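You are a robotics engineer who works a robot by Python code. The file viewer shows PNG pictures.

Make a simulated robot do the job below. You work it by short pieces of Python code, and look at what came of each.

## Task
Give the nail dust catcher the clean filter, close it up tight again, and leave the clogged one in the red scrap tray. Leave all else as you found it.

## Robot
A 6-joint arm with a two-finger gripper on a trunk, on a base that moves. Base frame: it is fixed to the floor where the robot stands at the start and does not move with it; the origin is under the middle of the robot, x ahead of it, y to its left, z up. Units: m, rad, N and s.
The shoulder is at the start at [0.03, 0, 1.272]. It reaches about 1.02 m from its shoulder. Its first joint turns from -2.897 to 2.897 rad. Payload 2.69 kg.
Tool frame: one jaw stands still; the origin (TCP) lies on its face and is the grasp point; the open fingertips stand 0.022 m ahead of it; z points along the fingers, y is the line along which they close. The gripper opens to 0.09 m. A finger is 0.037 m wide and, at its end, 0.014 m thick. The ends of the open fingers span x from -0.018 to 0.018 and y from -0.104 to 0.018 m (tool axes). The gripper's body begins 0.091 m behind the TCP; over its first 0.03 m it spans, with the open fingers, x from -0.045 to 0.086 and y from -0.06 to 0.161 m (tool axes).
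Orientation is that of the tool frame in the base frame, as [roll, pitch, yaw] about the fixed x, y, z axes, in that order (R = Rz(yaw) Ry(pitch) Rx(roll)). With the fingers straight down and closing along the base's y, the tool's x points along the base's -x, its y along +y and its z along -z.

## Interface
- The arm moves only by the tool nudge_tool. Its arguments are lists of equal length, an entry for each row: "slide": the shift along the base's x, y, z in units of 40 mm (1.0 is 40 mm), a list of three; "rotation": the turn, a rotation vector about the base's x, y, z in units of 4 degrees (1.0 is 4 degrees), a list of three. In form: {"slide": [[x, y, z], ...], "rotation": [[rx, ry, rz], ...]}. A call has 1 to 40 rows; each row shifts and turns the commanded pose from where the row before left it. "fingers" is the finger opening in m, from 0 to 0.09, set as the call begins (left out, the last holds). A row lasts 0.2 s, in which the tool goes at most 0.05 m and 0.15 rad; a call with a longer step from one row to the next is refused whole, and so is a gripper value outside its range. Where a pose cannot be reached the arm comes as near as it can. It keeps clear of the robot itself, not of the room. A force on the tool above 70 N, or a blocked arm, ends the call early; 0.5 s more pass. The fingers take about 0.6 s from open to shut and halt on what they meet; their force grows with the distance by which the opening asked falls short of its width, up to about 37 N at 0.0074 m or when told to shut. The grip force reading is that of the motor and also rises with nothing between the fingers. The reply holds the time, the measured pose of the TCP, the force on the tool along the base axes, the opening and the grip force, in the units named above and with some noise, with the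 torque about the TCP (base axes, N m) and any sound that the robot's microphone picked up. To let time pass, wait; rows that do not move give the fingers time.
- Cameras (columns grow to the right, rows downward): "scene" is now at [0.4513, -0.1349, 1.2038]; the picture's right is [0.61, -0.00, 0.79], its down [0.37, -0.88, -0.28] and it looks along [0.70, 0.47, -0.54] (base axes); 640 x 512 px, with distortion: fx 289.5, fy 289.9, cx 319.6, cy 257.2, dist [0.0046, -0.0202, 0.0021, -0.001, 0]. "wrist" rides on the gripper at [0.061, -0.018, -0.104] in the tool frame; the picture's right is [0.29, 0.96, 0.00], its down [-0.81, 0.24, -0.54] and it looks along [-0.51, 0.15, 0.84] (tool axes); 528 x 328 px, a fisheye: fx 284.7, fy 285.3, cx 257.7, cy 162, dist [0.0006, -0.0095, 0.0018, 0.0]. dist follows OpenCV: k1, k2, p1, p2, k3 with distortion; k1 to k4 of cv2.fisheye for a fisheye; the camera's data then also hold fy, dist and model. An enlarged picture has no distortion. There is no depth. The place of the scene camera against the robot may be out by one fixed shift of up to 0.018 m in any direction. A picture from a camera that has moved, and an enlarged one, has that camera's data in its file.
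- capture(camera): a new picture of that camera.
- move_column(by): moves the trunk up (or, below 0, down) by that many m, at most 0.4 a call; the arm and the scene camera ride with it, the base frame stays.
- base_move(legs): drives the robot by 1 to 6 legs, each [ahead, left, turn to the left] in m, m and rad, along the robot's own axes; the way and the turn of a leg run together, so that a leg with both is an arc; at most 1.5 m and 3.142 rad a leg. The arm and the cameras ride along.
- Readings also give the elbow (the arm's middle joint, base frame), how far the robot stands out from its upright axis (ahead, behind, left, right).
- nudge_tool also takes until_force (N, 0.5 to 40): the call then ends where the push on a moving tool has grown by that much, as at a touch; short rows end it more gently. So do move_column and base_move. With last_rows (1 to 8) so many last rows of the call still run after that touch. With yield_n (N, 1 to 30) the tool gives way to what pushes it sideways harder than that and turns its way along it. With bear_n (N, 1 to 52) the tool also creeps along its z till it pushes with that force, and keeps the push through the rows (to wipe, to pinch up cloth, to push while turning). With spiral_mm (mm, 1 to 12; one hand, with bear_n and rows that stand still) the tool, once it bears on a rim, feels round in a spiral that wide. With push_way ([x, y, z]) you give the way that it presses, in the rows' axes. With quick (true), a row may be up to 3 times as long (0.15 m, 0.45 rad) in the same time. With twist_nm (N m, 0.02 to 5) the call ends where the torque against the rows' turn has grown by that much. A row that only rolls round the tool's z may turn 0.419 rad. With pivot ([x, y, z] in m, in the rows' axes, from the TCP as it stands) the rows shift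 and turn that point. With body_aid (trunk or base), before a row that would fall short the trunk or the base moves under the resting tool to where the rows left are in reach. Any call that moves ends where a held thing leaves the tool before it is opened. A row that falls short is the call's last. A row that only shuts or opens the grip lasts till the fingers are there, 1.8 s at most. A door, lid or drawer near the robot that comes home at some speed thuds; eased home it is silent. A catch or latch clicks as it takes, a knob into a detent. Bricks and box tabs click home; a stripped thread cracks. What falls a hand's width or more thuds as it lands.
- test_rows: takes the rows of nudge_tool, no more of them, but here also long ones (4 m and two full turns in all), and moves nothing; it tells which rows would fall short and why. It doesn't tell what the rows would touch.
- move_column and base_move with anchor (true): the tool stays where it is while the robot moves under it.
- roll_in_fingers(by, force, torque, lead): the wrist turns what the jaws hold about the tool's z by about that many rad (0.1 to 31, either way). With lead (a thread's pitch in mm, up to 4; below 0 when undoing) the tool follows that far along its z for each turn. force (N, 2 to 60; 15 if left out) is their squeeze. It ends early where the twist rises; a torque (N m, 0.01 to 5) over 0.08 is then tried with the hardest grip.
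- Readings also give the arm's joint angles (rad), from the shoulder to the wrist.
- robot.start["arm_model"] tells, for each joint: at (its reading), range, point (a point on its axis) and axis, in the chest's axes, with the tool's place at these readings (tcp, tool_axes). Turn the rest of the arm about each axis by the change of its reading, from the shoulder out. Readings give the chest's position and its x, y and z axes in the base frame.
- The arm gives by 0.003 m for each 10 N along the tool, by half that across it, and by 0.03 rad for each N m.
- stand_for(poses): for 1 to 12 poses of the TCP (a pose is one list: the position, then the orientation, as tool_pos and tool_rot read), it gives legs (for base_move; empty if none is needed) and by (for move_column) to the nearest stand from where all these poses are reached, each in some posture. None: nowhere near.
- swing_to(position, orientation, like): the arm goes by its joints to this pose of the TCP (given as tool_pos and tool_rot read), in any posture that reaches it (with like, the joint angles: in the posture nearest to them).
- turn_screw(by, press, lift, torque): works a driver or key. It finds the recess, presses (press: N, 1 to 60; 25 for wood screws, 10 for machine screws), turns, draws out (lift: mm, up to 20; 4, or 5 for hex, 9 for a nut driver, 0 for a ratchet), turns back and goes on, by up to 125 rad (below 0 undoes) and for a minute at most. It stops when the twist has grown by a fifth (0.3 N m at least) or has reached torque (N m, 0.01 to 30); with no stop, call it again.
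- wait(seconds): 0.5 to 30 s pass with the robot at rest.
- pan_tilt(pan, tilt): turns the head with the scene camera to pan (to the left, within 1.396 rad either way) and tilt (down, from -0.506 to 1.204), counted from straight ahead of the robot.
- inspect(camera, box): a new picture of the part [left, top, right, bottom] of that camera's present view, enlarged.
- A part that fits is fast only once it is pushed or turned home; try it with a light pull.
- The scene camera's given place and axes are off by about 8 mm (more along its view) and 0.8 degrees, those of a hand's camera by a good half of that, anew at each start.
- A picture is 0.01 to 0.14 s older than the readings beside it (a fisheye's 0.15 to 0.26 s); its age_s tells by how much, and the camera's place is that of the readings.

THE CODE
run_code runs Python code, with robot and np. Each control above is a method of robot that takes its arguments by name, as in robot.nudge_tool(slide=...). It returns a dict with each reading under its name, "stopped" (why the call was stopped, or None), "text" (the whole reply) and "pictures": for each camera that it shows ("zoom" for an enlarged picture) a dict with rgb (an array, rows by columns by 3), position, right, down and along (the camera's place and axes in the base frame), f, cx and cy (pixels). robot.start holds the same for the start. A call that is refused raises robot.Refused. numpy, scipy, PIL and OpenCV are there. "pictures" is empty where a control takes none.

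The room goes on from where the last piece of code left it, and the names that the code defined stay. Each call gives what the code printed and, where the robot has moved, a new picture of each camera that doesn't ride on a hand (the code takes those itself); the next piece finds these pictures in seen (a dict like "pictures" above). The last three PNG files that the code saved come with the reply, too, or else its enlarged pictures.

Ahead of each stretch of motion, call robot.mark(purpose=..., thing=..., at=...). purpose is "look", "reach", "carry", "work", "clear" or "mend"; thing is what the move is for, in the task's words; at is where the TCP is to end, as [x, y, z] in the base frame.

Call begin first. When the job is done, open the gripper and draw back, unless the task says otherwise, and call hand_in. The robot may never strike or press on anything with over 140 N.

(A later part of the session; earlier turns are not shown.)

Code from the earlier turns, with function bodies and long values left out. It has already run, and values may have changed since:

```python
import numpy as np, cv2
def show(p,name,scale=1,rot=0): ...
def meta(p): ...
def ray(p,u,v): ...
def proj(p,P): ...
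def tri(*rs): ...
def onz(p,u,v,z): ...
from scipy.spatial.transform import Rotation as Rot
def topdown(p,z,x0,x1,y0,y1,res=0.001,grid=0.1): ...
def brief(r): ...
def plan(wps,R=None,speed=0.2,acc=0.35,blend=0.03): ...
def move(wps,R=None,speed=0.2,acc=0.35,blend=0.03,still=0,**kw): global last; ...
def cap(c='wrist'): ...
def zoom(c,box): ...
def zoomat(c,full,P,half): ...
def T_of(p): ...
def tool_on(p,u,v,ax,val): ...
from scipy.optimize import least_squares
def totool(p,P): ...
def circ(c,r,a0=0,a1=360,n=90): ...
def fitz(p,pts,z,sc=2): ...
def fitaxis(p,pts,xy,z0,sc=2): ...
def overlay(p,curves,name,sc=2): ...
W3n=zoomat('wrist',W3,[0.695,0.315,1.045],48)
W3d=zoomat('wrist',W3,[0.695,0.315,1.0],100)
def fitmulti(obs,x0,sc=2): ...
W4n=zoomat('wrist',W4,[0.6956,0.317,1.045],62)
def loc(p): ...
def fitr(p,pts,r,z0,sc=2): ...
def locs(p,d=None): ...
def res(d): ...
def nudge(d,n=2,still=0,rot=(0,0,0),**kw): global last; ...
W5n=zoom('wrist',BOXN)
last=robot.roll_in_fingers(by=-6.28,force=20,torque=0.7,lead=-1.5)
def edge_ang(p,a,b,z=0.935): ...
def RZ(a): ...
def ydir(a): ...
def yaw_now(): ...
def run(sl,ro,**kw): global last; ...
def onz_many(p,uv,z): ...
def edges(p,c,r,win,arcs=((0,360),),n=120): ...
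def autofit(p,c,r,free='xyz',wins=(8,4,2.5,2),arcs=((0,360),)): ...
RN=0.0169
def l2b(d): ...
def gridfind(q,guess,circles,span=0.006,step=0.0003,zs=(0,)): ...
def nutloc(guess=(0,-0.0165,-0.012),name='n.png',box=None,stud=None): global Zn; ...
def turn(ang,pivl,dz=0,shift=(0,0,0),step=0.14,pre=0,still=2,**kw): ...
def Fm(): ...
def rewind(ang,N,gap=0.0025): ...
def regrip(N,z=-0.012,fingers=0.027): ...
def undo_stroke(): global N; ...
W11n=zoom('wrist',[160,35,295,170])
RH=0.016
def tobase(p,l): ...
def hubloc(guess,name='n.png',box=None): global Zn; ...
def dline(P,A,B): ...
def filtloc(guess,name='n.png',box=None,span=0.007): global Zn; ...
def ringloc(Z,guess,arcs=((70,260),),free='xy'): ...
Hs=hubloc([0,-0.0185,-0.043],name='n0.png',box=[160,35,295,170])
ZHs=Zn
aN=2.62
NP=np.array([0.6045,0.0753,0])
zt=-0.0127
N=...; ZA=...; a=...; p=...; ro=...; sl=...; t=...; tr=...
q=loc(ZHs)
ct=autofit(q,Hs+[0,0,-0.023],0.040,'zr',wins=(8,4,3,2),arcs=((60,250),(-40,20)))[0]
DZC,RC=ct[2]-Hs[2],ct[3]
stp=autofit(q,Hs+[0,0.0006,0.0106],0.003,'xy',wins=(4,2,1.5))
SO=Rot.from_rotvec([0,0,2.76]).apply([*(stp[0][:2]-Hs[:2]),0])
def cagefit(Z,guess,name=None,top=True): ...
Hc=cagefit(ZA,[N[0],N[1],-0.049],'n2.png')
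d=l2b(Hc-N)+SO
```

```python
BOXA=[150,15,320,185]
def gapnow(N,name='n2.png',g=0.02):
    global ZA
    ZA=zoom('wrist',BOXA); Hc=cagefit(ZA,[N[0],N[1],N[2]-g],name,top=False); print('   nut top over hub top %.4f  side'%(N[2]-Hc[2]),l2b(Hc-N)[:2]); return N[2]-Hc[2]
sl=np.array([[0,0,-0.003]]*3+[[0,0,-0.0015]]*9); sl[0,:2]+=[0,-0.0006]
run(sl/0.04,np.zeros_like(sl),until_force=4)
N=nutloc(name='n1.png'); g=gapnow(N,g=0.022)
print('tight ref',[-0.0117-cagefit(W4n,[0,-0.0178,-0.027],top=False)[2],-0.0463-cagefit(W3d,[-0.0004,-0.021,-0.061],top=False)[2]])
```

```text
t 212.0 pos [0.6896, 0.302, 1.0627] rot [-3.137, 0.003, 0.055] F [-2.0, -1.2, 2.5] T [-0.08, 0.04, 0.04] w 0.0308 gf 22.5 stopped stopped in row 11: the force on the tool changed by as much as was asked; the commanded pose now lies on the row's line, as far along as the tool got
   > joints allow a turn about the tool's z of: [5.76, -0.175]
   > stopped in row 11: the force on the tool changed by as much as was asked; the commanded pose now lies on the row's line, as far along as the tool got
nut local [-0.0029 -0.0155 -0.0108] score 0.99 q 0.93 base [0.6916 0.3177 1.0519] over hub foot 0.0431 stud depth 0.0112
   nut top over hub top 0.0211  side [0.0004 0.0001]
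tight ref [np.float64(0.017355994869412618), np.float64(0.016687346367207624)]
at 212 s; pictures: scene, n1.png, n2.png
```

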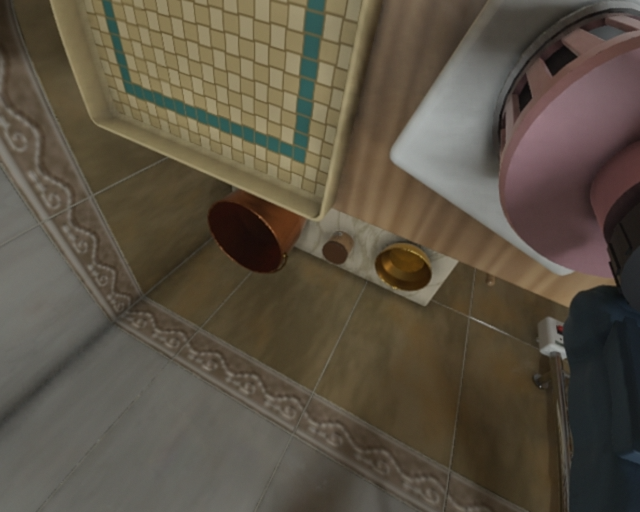

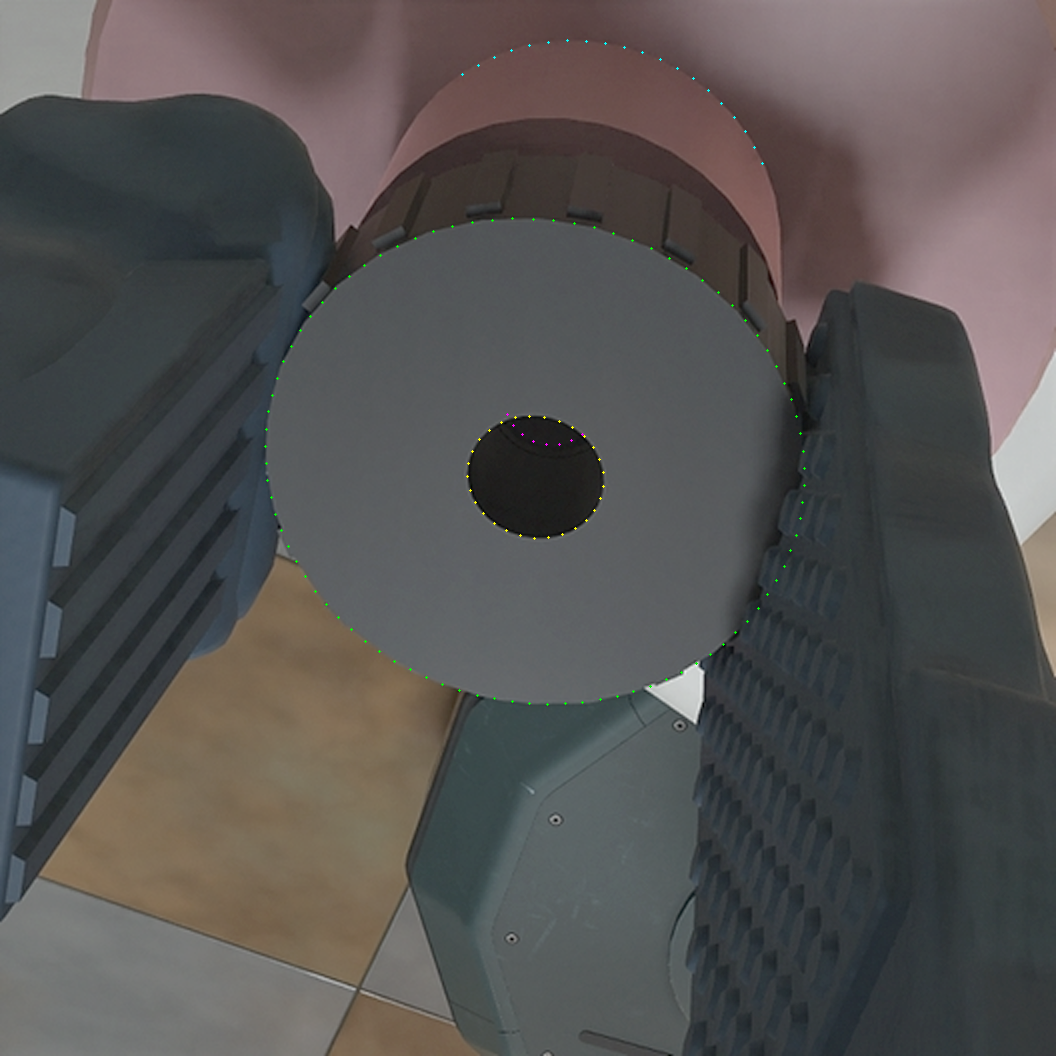

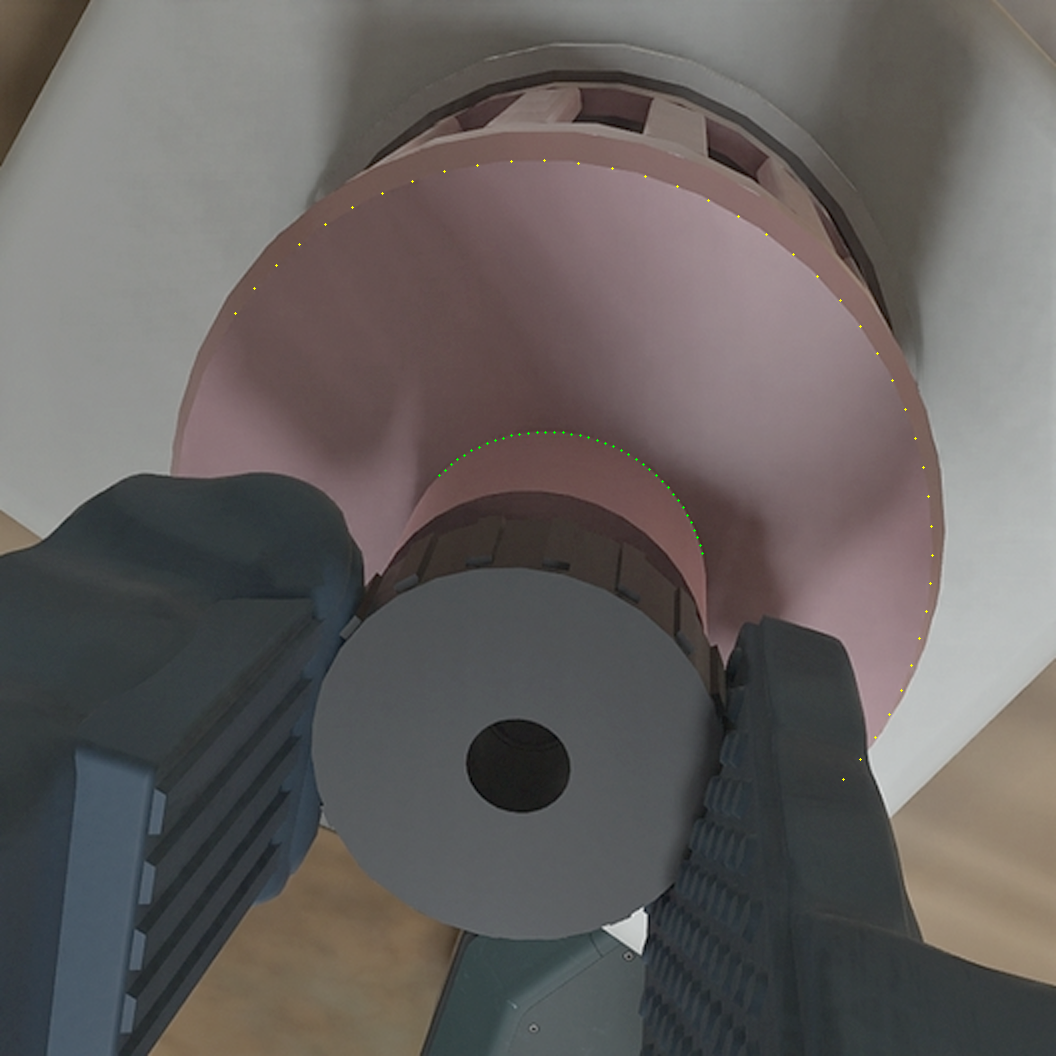

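```python
robot.mark(purpose='work',thing='nut of the nail dust catcher',at=[0.703,0.307,1.059])
F=Fm(); F[2]=0
turn(-5.52,[N[0],N[1]-0.0001],dz=-0.0014,shift=F*0.00025,step=0.1495,still=2,twist_nm=0.25)
N=nutloc(name='n1.png'); g=gapnow(N)
```

```text
t 220.1 pos [0.7015, 0.3049, 1.0607] rot [-3.137, -0.001, 0.814] F [1.2, -4.0, -3.4] T [0.01, -0.02, 0.06] w 0.0305 gf 21.3 stopped None
   > mean force: [1.09, -3.79, -3.0]
   > joints allow a turn about the tool's z of: [0.175, -5.76]
nut local [-0.0029 -0.0155 -0.0108] score 0.98 q 0.88 base [0.6922 0.3177 1.05  ] over hub foot 0.0418 stud depth 0.0100
   nut top over hub top 0.0201  side [ 0.0007 -0.0001]
at 220 s; pictures: scene, n1.png, n2.png
```

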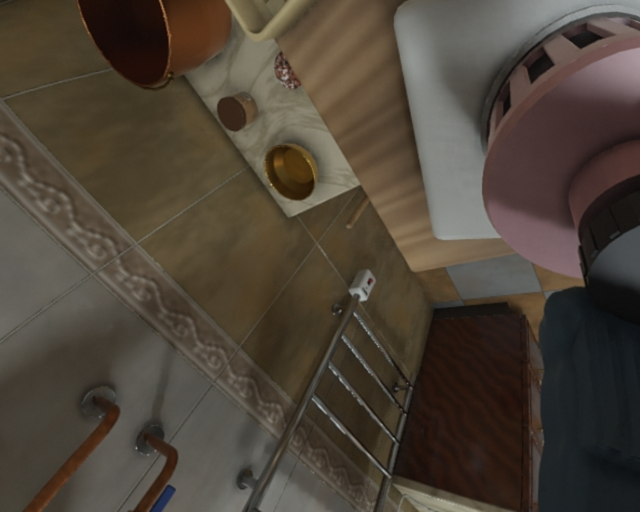

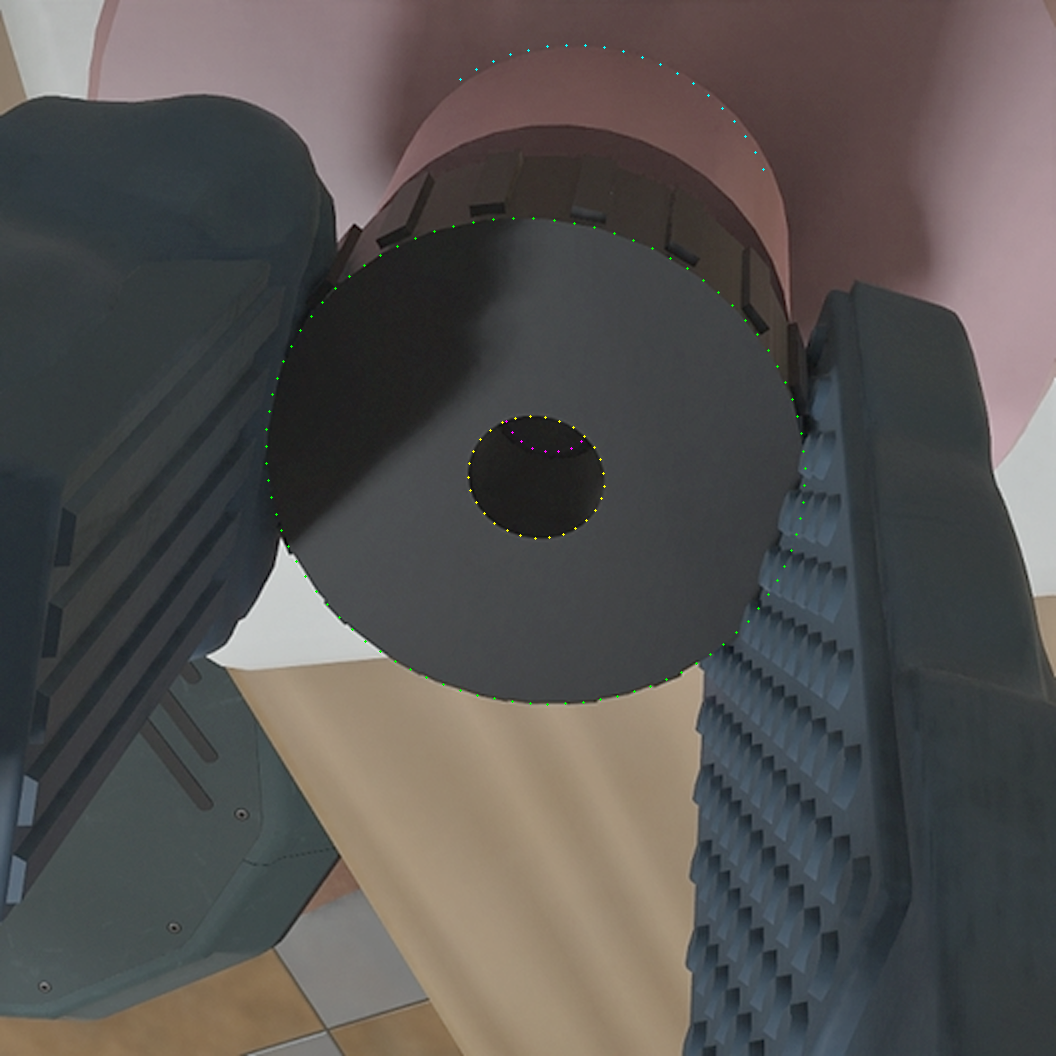

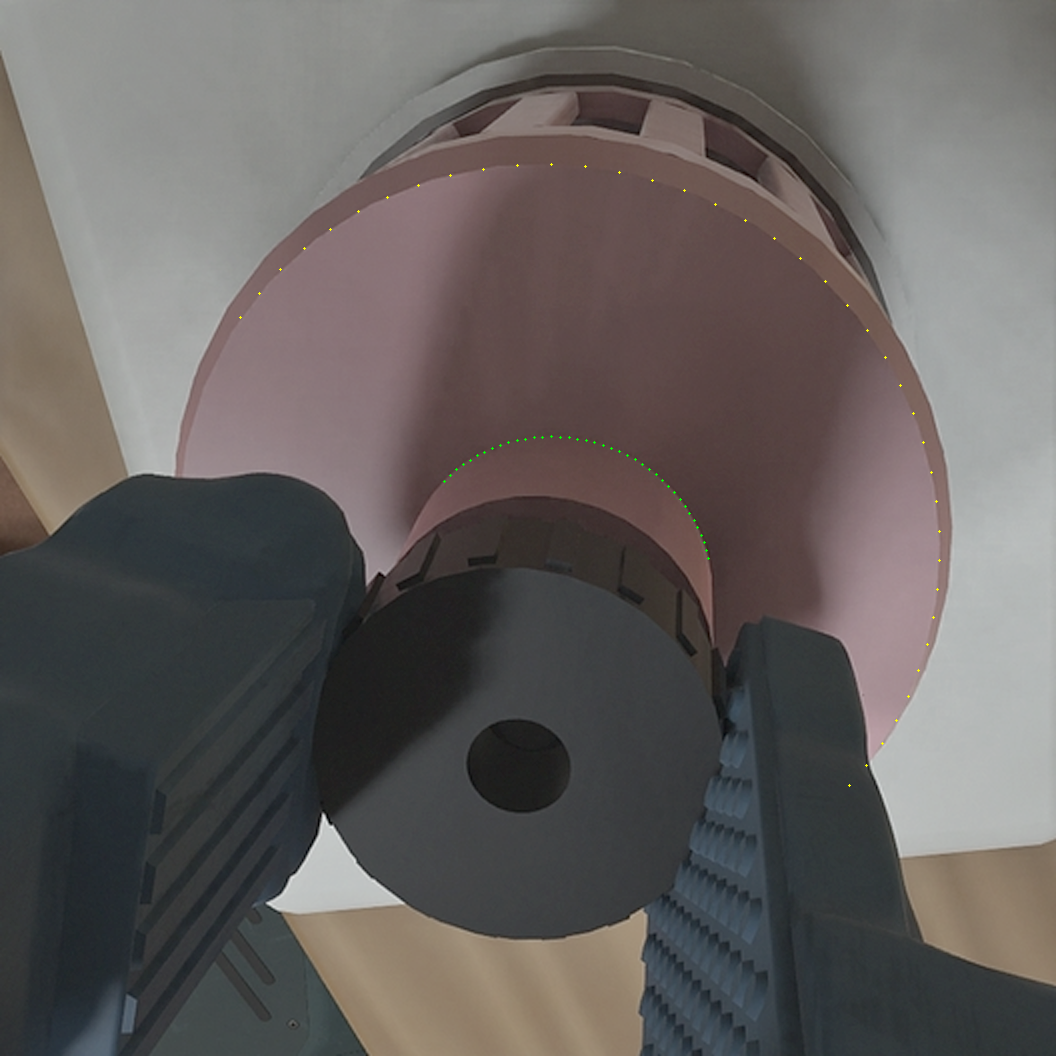

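```python
def on_stroke(ang=5.52,back=5.52,step=0.1495,fingers=0.027,tw=0.25):
    global N,g
    rewind(back,N)
    N=nutloc(guess=(0,-0.02,-0.012),name='n0.png')
    M=regrip(N,z=-0.0125,fingers=fingers)
    if M is None: return 'off'
    N=M; F=Fm()
    if np.linalg.norm(F)>10: return 'force'
    turn(-ang,[N[0],N[1]-0.0001],dz=-0.0014*ang/5.52,shift=F*0.00025,step=step,still=2,twist_nm=tw)
    st=last['stopped']
    N=nutloc(name='n1.png'); g=gapnow(N,g=0.019)
    return 'twist' if st else 'on'
for i in range(2):
    st=on_stroke(); print('=====',st)
    if st!='on': break
```

```text
t 221.0 pos [0.7061, 0.304, 1.0632] rot [-3.134, 0.001, 0.822] F [0.4, 0.5, -0.4] T [-0.05, 0.02, -0.01] w 0.0425 gf 0.1 stopped None
   > joints allow a turn about the tool's z of: [0.175, -5.76]
t 229.3 pos [0.6938, 0.2957, 1.0622] rot [-3.135, 0.001, 0.058] F [-0.3, 0.0, 1.1] T [0.0, -0.05, 0.0] w 0.0425 gf 0.0 stopped None
   > joints allow a turn about the tool's z of: [5.76, -0.175]
nut local [ 0.0007 -0.0224 -0.0112] score 0.97 q 0.93 base [0.6918 0.3181 1.0512] over hub foot 0.0409 stud depth 0.0100
t 230.0 pos [0.6911, 0.3015, 1.0635] rot [-3.136, 0.001, 0.054] F [-0.1, -1.6, -0.4] T [-0.01, 0.04, -0.01] w 0.0425 gf 0.0 stopped None
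   > joints allow a turn about the tool's z of: [5.76, -0.175]
nut local [-0.0001 -0.0187 -0.0126] score 1.00 q 0.93 base [0.6901 0.3202 1.051 ] over hub foot 0.0410 stud depth 0.0102
t 230.9 pos [0.6911, 0.3019, 1.0636] rot [3.141, 0.001, 0.052] F [-0.7, -6.9, 0.5] T [-0.21, 0.11, 0.06] w 0.0304 gf 17.9 stopped None
   > mean force: [-1.62, -7.66, 0.84]
   > joints allow a turn about the tool's z of: [5.76, -0.175]
nut local [-0.0004 -0.0155 -0.0132] score 0.97 q 0.90 base [0.6907 0.3174 1.0504] over hub foot 0.0423 stud depth 0.0101
t 238.9 pos [0.7019, 0.3077, 1.0617] rot [-3.136, -0.005, 0.816] F [0.3, 0.1, 2.3] T [0.04, -0.02, -0.03] w 0.0304 gf 18.2 stopped None
   > mean force: [0.12, 0.37, 1.29]
   > joints allow a turn about the tool's z of: [0.175, -5.76]
nut local [-0.0006 -0.0155 -0.0129] score 0.95 q 0.89 base [0.691  0.3189 1.0489] over hub foot 0.0398 stud depth 0.0090
   nut top over hub top 0.0194  side [ 0.0004 -0.0003]
===== on
t 239.8 pos [0.7067, 0.3043, 1.0649] rot [-3.136, -0.003, 0.816] F [0.0, -0.1, -0.2] T [-0.01, 0.0, 0.01] w 0.0424 gf 0.2 stopped None
   > joints allow a turn about the tool's z of: [0.175, -5.76]
t 248.1 pos [0.6909, 0.2964, 1.0633] rot [-3.137, -0.003, 0.053] F [-0.2, 0.3, 0.1] T [0.01, -0.02, 0.0] w 0.0424 gf 0.1 stopped None
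   > joints allow a turn about the tool's z of: [5.76, -0.175]
nut local [-0.0005 -0.0199 -0.0139] score 0.96 q 0.92 base [0.6903 0.3163 1.0495] over hub foot 0.0406 stud depth 0.0094
t 248.7 pos [0.6919, 0.3015, 1.0618] rot [-3.134, -0.001, 0.051] F [-0.8, -0.5, -0.2] T [0.01, 0.0, -0.02] w 0.0424 gf 0.1 stopped None
   > joints allow a turn about the tool's z of: [5.76, -0.175]
nut local [ 0.0001 -0.0176 -0.0132] score 0.99 q 0.93 base [0.6909 0.3191 1.0487] over hub foot 0.0401 stud depth 0.0092
t 249.9 pos [0.6928, 0.301, 1.0623] rot [-3.14, -0.001, 0.051] F [1.1, -2.7, 1.8] T [-0.02, -0.02, -0.04] w 0.0308 gf 18.5 stopped None
   > mean force: [0.69, -2.15, 1.38]
   > joints allow a turn about the tool's z of: [5.76, -0.175]
nut local [ 0.0001 -0.0156 -0.0125] score 0.98 q 0.93 base [0.6919 0.3166 1.0498] over hub foot 0.0404 stud depth 0.0092
t 259.2 pos [0.7033, 0.307, 1.061] rot [-3.134, 0.001, 0.814] F [-1.0, -4.7, 0.2] T [-0.07, 0.02, 0.11] w 0.0306 gf 18.2 stopped None
   > mean force: [-0.54, -4.93, -0.13]
   > joints allow a turn about the tool's z of: [0.175, -5.76]
nut local [ 0.0003 -0.0155 -0.0127] score 0.96 q 0.91 base [0.6918 0.3175 1.0484] over hub foot 0.0393 stud depth 0.0085
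   nut top over hub top 0.0176  side [0.0008 0.0001]
===== on
at 259 s; pictures: scene, n0.png, n1.png, n2.png
```

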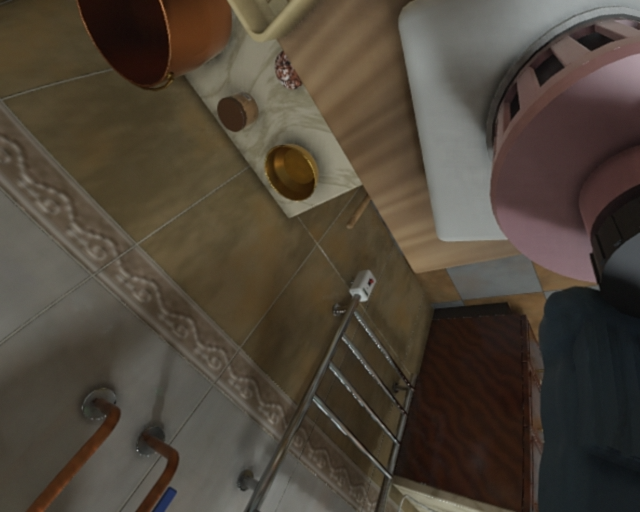

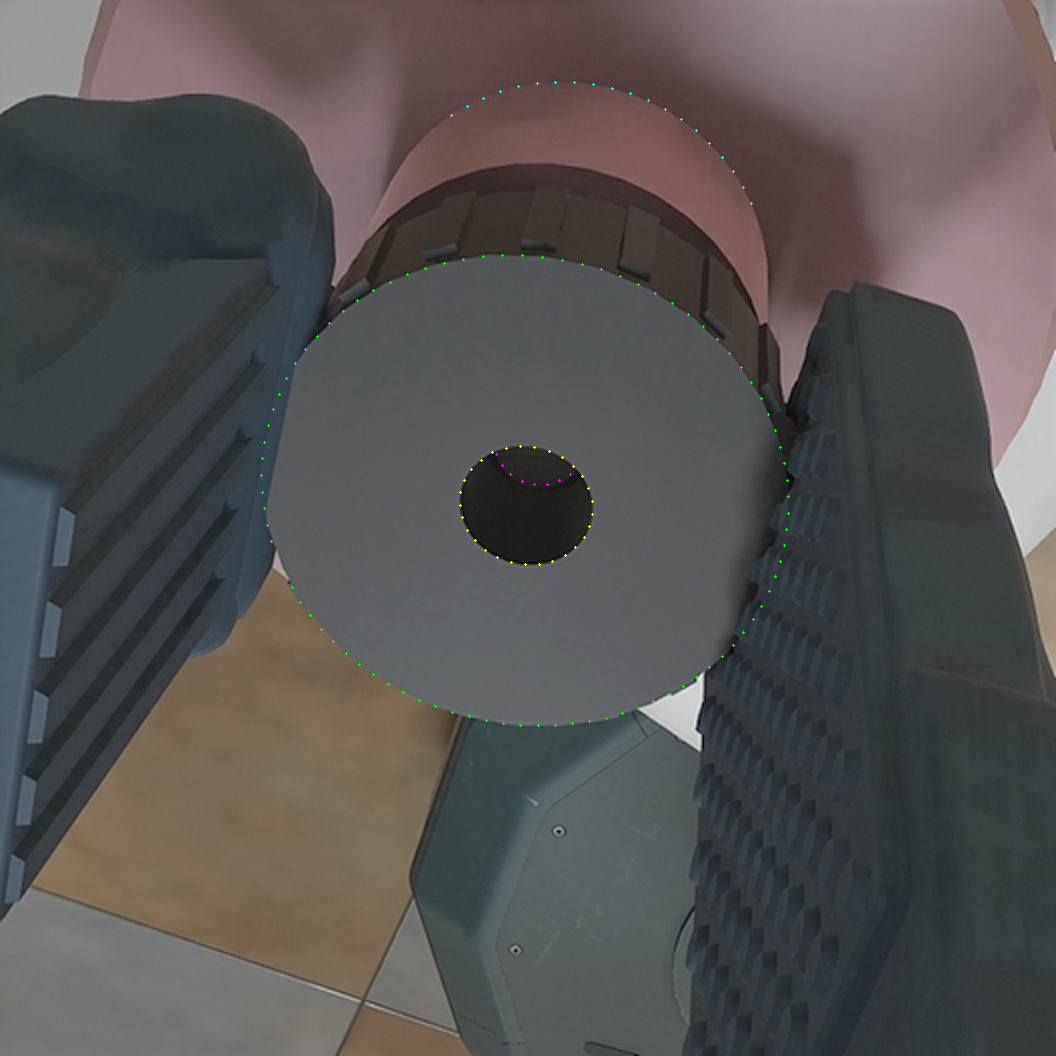

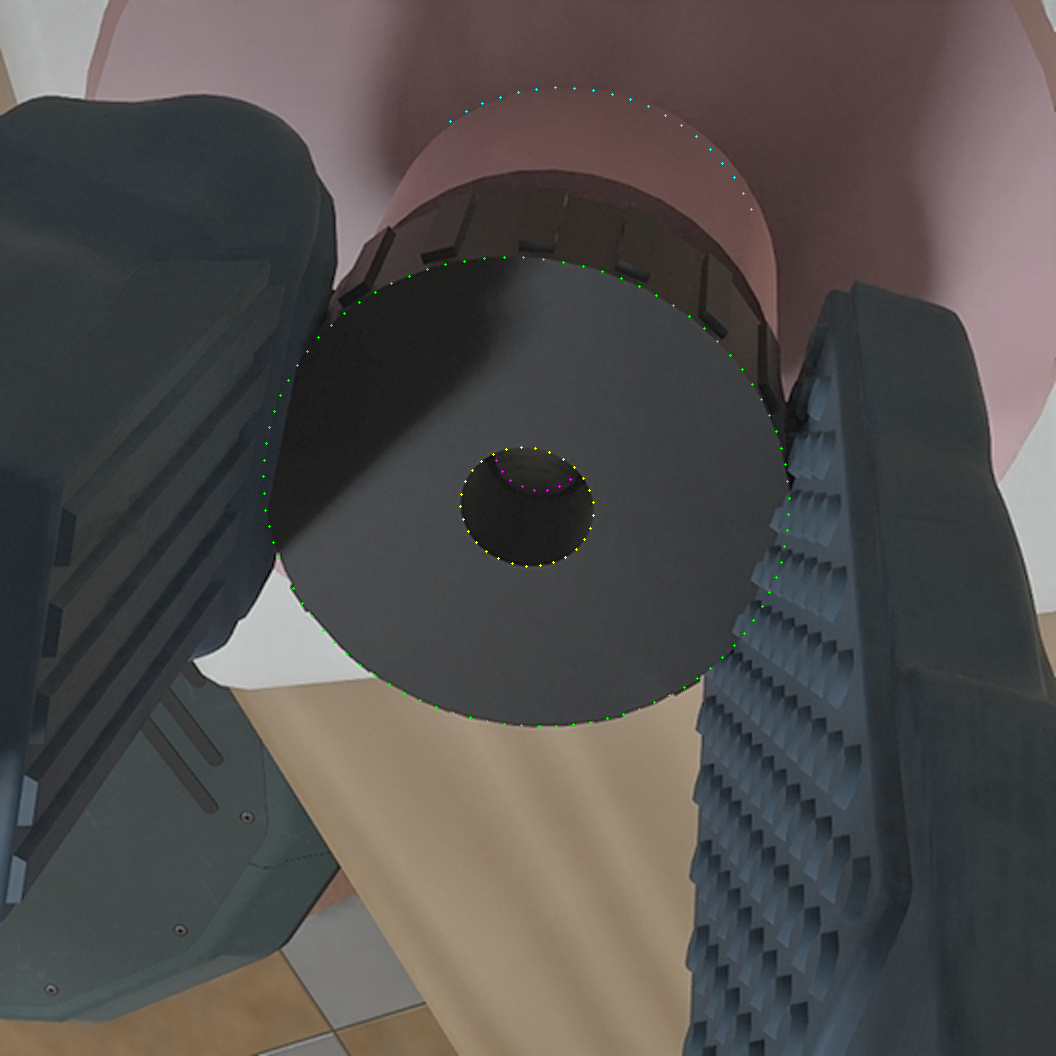

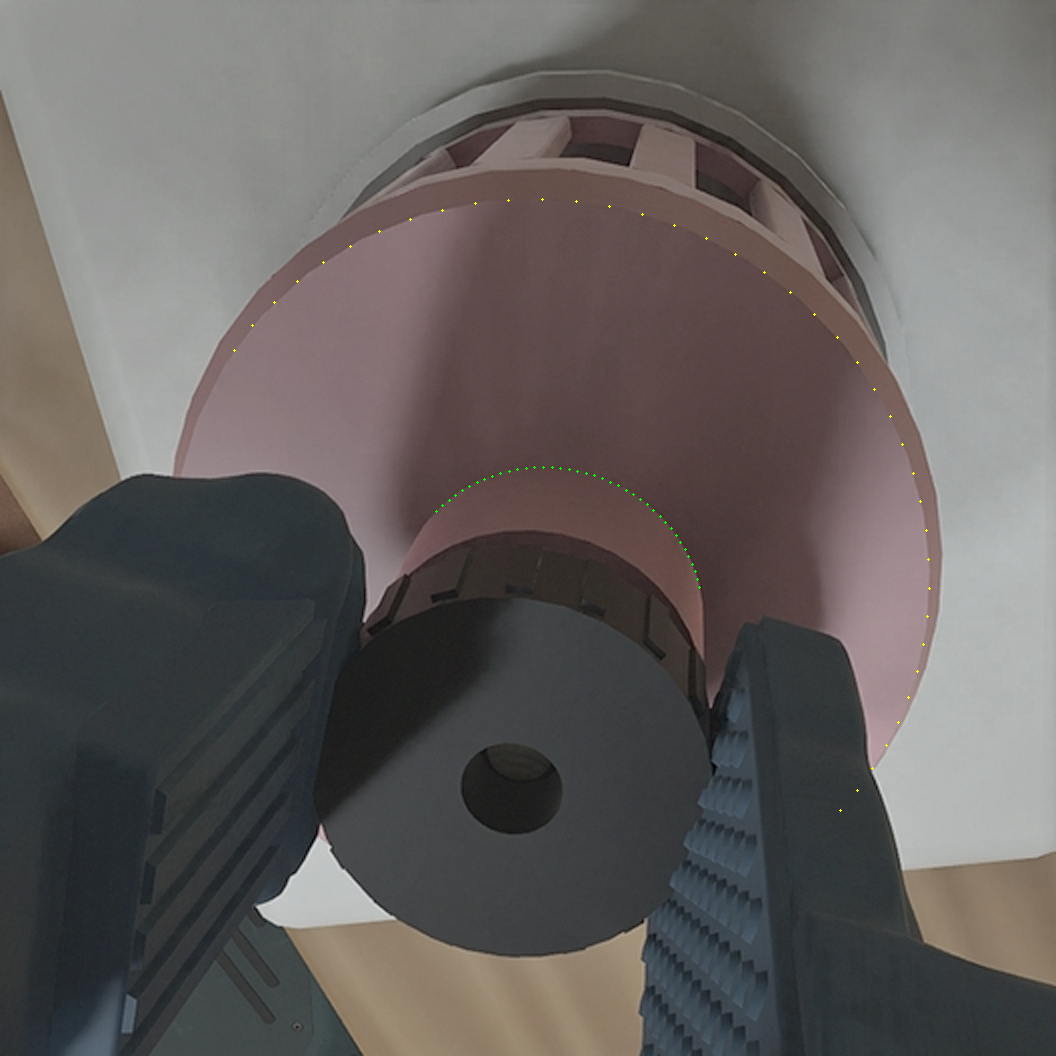

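```python
st=on_stroke(); print('=====',st)
Wc=cap(); show(Wc,'w.png',2)
def studdepth(Z,guess):
    q=loc(Z); x,ql=autofit(q,guess,RN,wins=(3,2,2)); h,qh=autofit(q,x[:3],0.00428,'xy',wins=(3,2))
    st,ss=gridfind(q,x[:3]+[0,0,-0.006],[(0.003,0,-40,40)],span=0,zs=np.arange(-0.004,0.002,0.00005))
    s2,qs=autofit(q,[h[0],h[1],st[2]],0.003,'z',wins=(3,2,2),arcs=((-60,60),))
    return round(x[2]-st[2],5),round(x[2]-s2[2],5)
print('tight',studdepth(W4n,[0.0002,-0.0178,-0.0117]),studdepth(W5n,[0.0015,-0.016,-0.0136]),studdepth(W3n,[-0.0004,-0.021,-0.0463]),'now',studdepth(Zn,N))
```

```text
t 260.2 pos [0.7057, 0.305, 1.0606] rot [-3.136, -0.005, 0.814] F [-0.4, -0.6, 0.2] T [0.05, -0.01, 0.04] w 0.0423 gf 0.0 stopped None
   > joints allow a turn about the tool's z of: [0.175, -5.76]
t 268.5 pos [0.6924, 0.2984, 1.062] rot [-3.138, 0.0, 0.05] F [-0.8, 0.3, 0.3] T [-0.04, 0.02, -0.03] w 0.0423 gf 0.0 stopped None
   > joints allow a turn about the tool's z of: [5.76, -0.175]
nut local [-0.0005 -0.0199 -0.0129] score 0.99 q 0.90 base [0.6919 0.3184 1.0492] over hub foot 0.0391 stud depth 0.0084
t 269.1 pos [0.6925, 0.3013, 1.0598] rot [-3.138, 0.001, 0.046] F [0.2, -1.1, 0.1] T [0.0, -0.02, 0.02] w 0.0423 gf 0.0 stopped None
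   > joints allow a turn about the tool's z of: [5.76, -0.175]
nut local [ 0.0007 -0.0173 -0.0129] score 1.00 q 0.93 base [0.691  0.3186 1.047 ] over hub foot 0.0395 stud depth 0.0084
t 270.1 pos [0.6935, 0.3016, 1.0604] rot [-3.141, -0.002, 0.045] F [2.8, -2.4, 0.6] T [0.03, 0.12, 0.0] w 0.031 gf 18.2 stopped None
   > mean force: [0.11, -2.55, 0.76]
   > joints allow a turn about the tool's z of: [5.76, -0.175]
nut local [ 0.0011 -0.0156 -0.0129] score 0.97 q 0.93 base [0.6917 0.3171 1.0475] over hub foot 0.0399 stud depth 0.0082
t 278.9 pos [0.7035, 0.3084, 1.0606] rot [-3.141, 0.001, 0.81] F [-0.2, -3.4, 0.0] T [0.04, -0.07, 0.09] w 0.0303 gf 18.0 stopped None
   > mean force: [0.74, -3.64, -0.21]
   > joints allow a turn about the tool's z of: [0.175, -5.76]
nut local [ 0.001  -0.0155 -0.0129] score 0.97 q 0.93 base [0.6916 0.3183 1.0477] over hub foot 0.0383 stud depth 0.0075
   nut top over hub top 0.0169  side [0.0005 0.0001]
===== on
tight (np.float64(0.00675), np.float64(0.00589)) (np.float64(0.00685), np.float64(0.00597)) (np.float64(0.00665), np.float64(0.0059)) now (np.float64(0.00745), np.float64(0.00656))
at 279 s; pictures: scene, n1.png, n2.png, w.png
```

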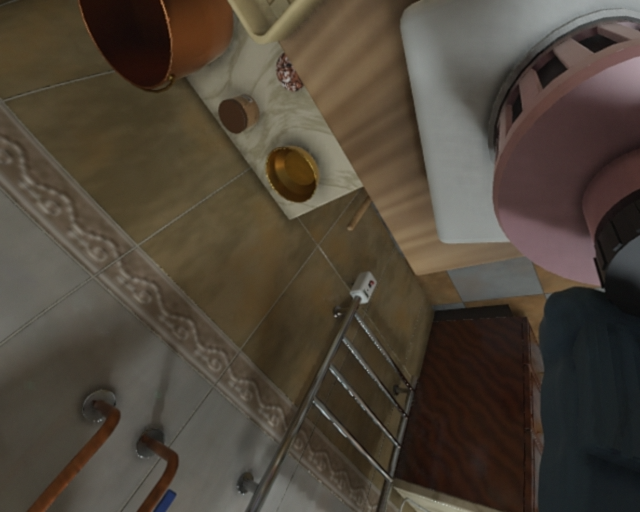

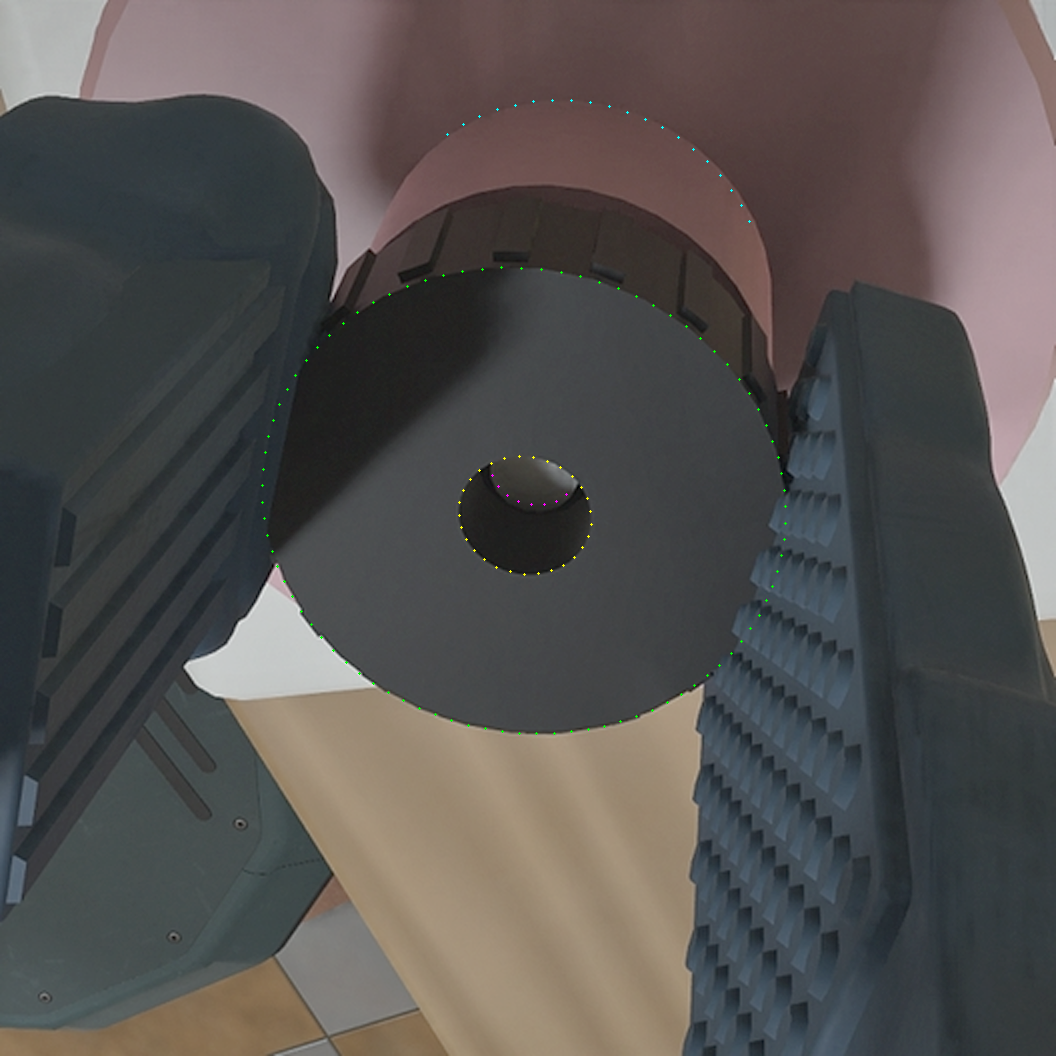

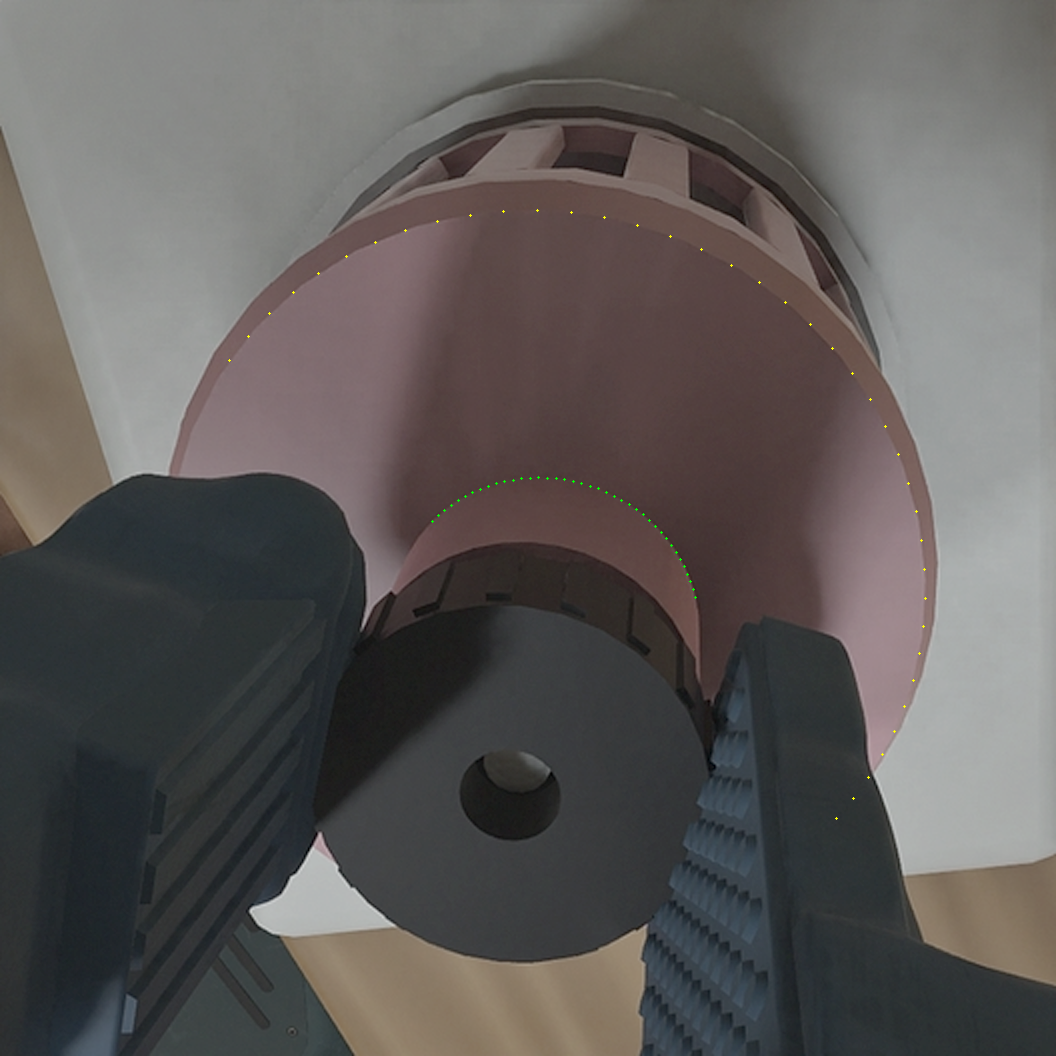

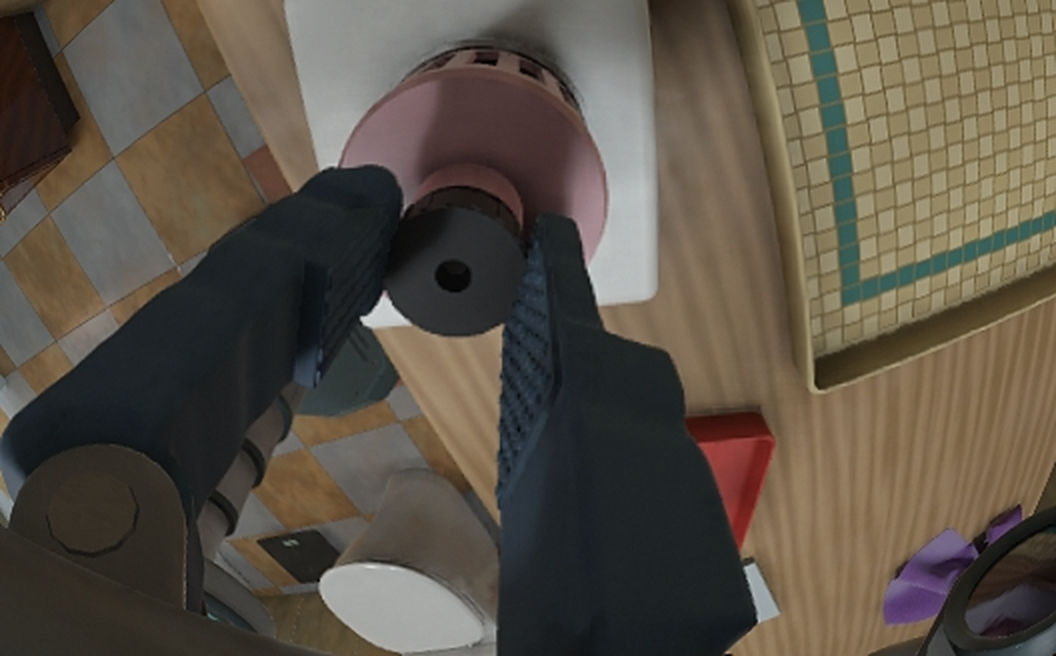

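```python
def axial():
    T=np.array(last['ft_torque']); F=Fm(); r=l2b([N[0],N[1],0]); return T[2]-np.cross(r,F)[2]
st=on_stroke(ang=2.6,fingers=0.02,tw=0.2); print('=====',st,'yaw',yaw_now(),'twist',axial(),studdepth(Zn,N))
if st=='on':
    F=Fm()
    turn(-2.85,[N[0],N[1]-0.0001],dz=-0.0006,shift=F*0.0002,step=0.078,still=2,twist_nm=0.25)
    N=nutloc(name='n1.png'); g=gapnow(N,g=0.017); print('yaw',yaw_now(),'twist',axial(),studdepth(Zn,N))
Wc=cap(); show(Wc,'w.png',2)
```

```text
t 279.9 pos [0.7052, 0.3045, 1.0605] rot [-3.135, 0.002, 0.812] F [-0.6, 1.1, 0.1] T [-0.01, -0.04, -0.01] w 0.0425 gf 0.1 stopped None
   > joints allow a turn about the tool's z of: [0.175, -5.76]
t 288.0 pos [0.6925, 0.2975, 1.0622] rot [-3.141, 0.001, 0.041] F [-0.2, -0.5, -0.6] T [0.02, 0.0, 0.01] w 0.0425 gf 0.0 stopped None
   > joints allow a turn about the tool's z of: [5.76, -0.175]
nut local [-0.0014 -0.0205 -0.013 ] score 0.99 q 0.92 base [0.6931 0.318  1.0492] over hub foot 0.0387 stud depth 0.0133
t 288.9 pos [0.694, 0.3025, 1.0602] rot [3.14, 0.001, 0.036] F [-0.8, -0.3, 0.0] T [-0.02, -0.01, 0.02] w 0.0425 gf 0.1 stopped None
   > joints allow a turn about the tool's z of: [5.76, -0.175]
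nut local [ 0.0011 -0.0166 -0.0124] score 0.99 q 0.93 base [0.6923 0.319  1.0478] over hub foot 0.0387 stud depth 0.0124
t 289.6 pos [0.6942, 0.303, 1.06] rot [3.14, -0.004, 0.041] F [1.4, 0.4, 1.0] T [-0.11, -0.05, -0.04] w 0.0302 gf 36.7 stopped None
   > mean force: [1.03, -0.86, 1.43]
   > joints allow a turn about the tool's z of: [5.76, -0.175]
nut local [ 0.0017 -0.0155 -0.0125] score 0.97 q 0.90 base [0.6919 0.3184 1.0474] over hub foot 0.0379 stud depth 0.0123
t 293.9 pos [0.6826, 0.3301, 1.0588] rot [-3.132, -0.007, -2.56] F [1.6, 1.0, -2.7] T [-0.03, -0.09, 0.04] w 0.0302 gf 37.2 stopped None
   > mean force: [1.43, -0.19, -0.99]
   > joints allow a turn about the tool's z of: [2.967, -2.793]
nut local [ 0.0018 -0.0154 -0.0126] score 0.96 q 0.87 base [0.6925 0.318  1.0464] over hub foot 0.0326 stud depth 0.0066
   nut top over hub top 0.0166  side [0.0008 0.0012]
===== on yaw 0.5815926535897926 twist 0.024824796795991748 (np.float64(0.0066), np.float64(0.0059))
t 297.5 pos [0.6914, 0.3332, 1.0585] rot [-3.136, -0.006, 2.98] F [2.9, -0.5, -0.9] T [-0.18, -0.01, -0.19] w 0.0302 gf 36.9 stopped stopped in row 11: the torque grew by the amount asked; the commanded pose is now the measured one
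   > joints allow a turn about the tool's z of: [2.269, -3.491]
   > stopped in row 11: the torque grew by the amount asked; the commanded pose is now the measured one
nut local [ 0.0019 -0.0154 -0.0125] score 0.93 q 0.90 base [0.6907 0.3176 1.0461] over hub foot 0.0343 stud depth 0.0069
   nut top over hub top 0.0165  side [0.0013 0.0007]
yaw -0.16159265358979313 twist -0.235359941191375 (np.float64(0.00685), np.float64(0.00583))
at 298 s; pictures: scene, n1.png, n2.png, w.png
```

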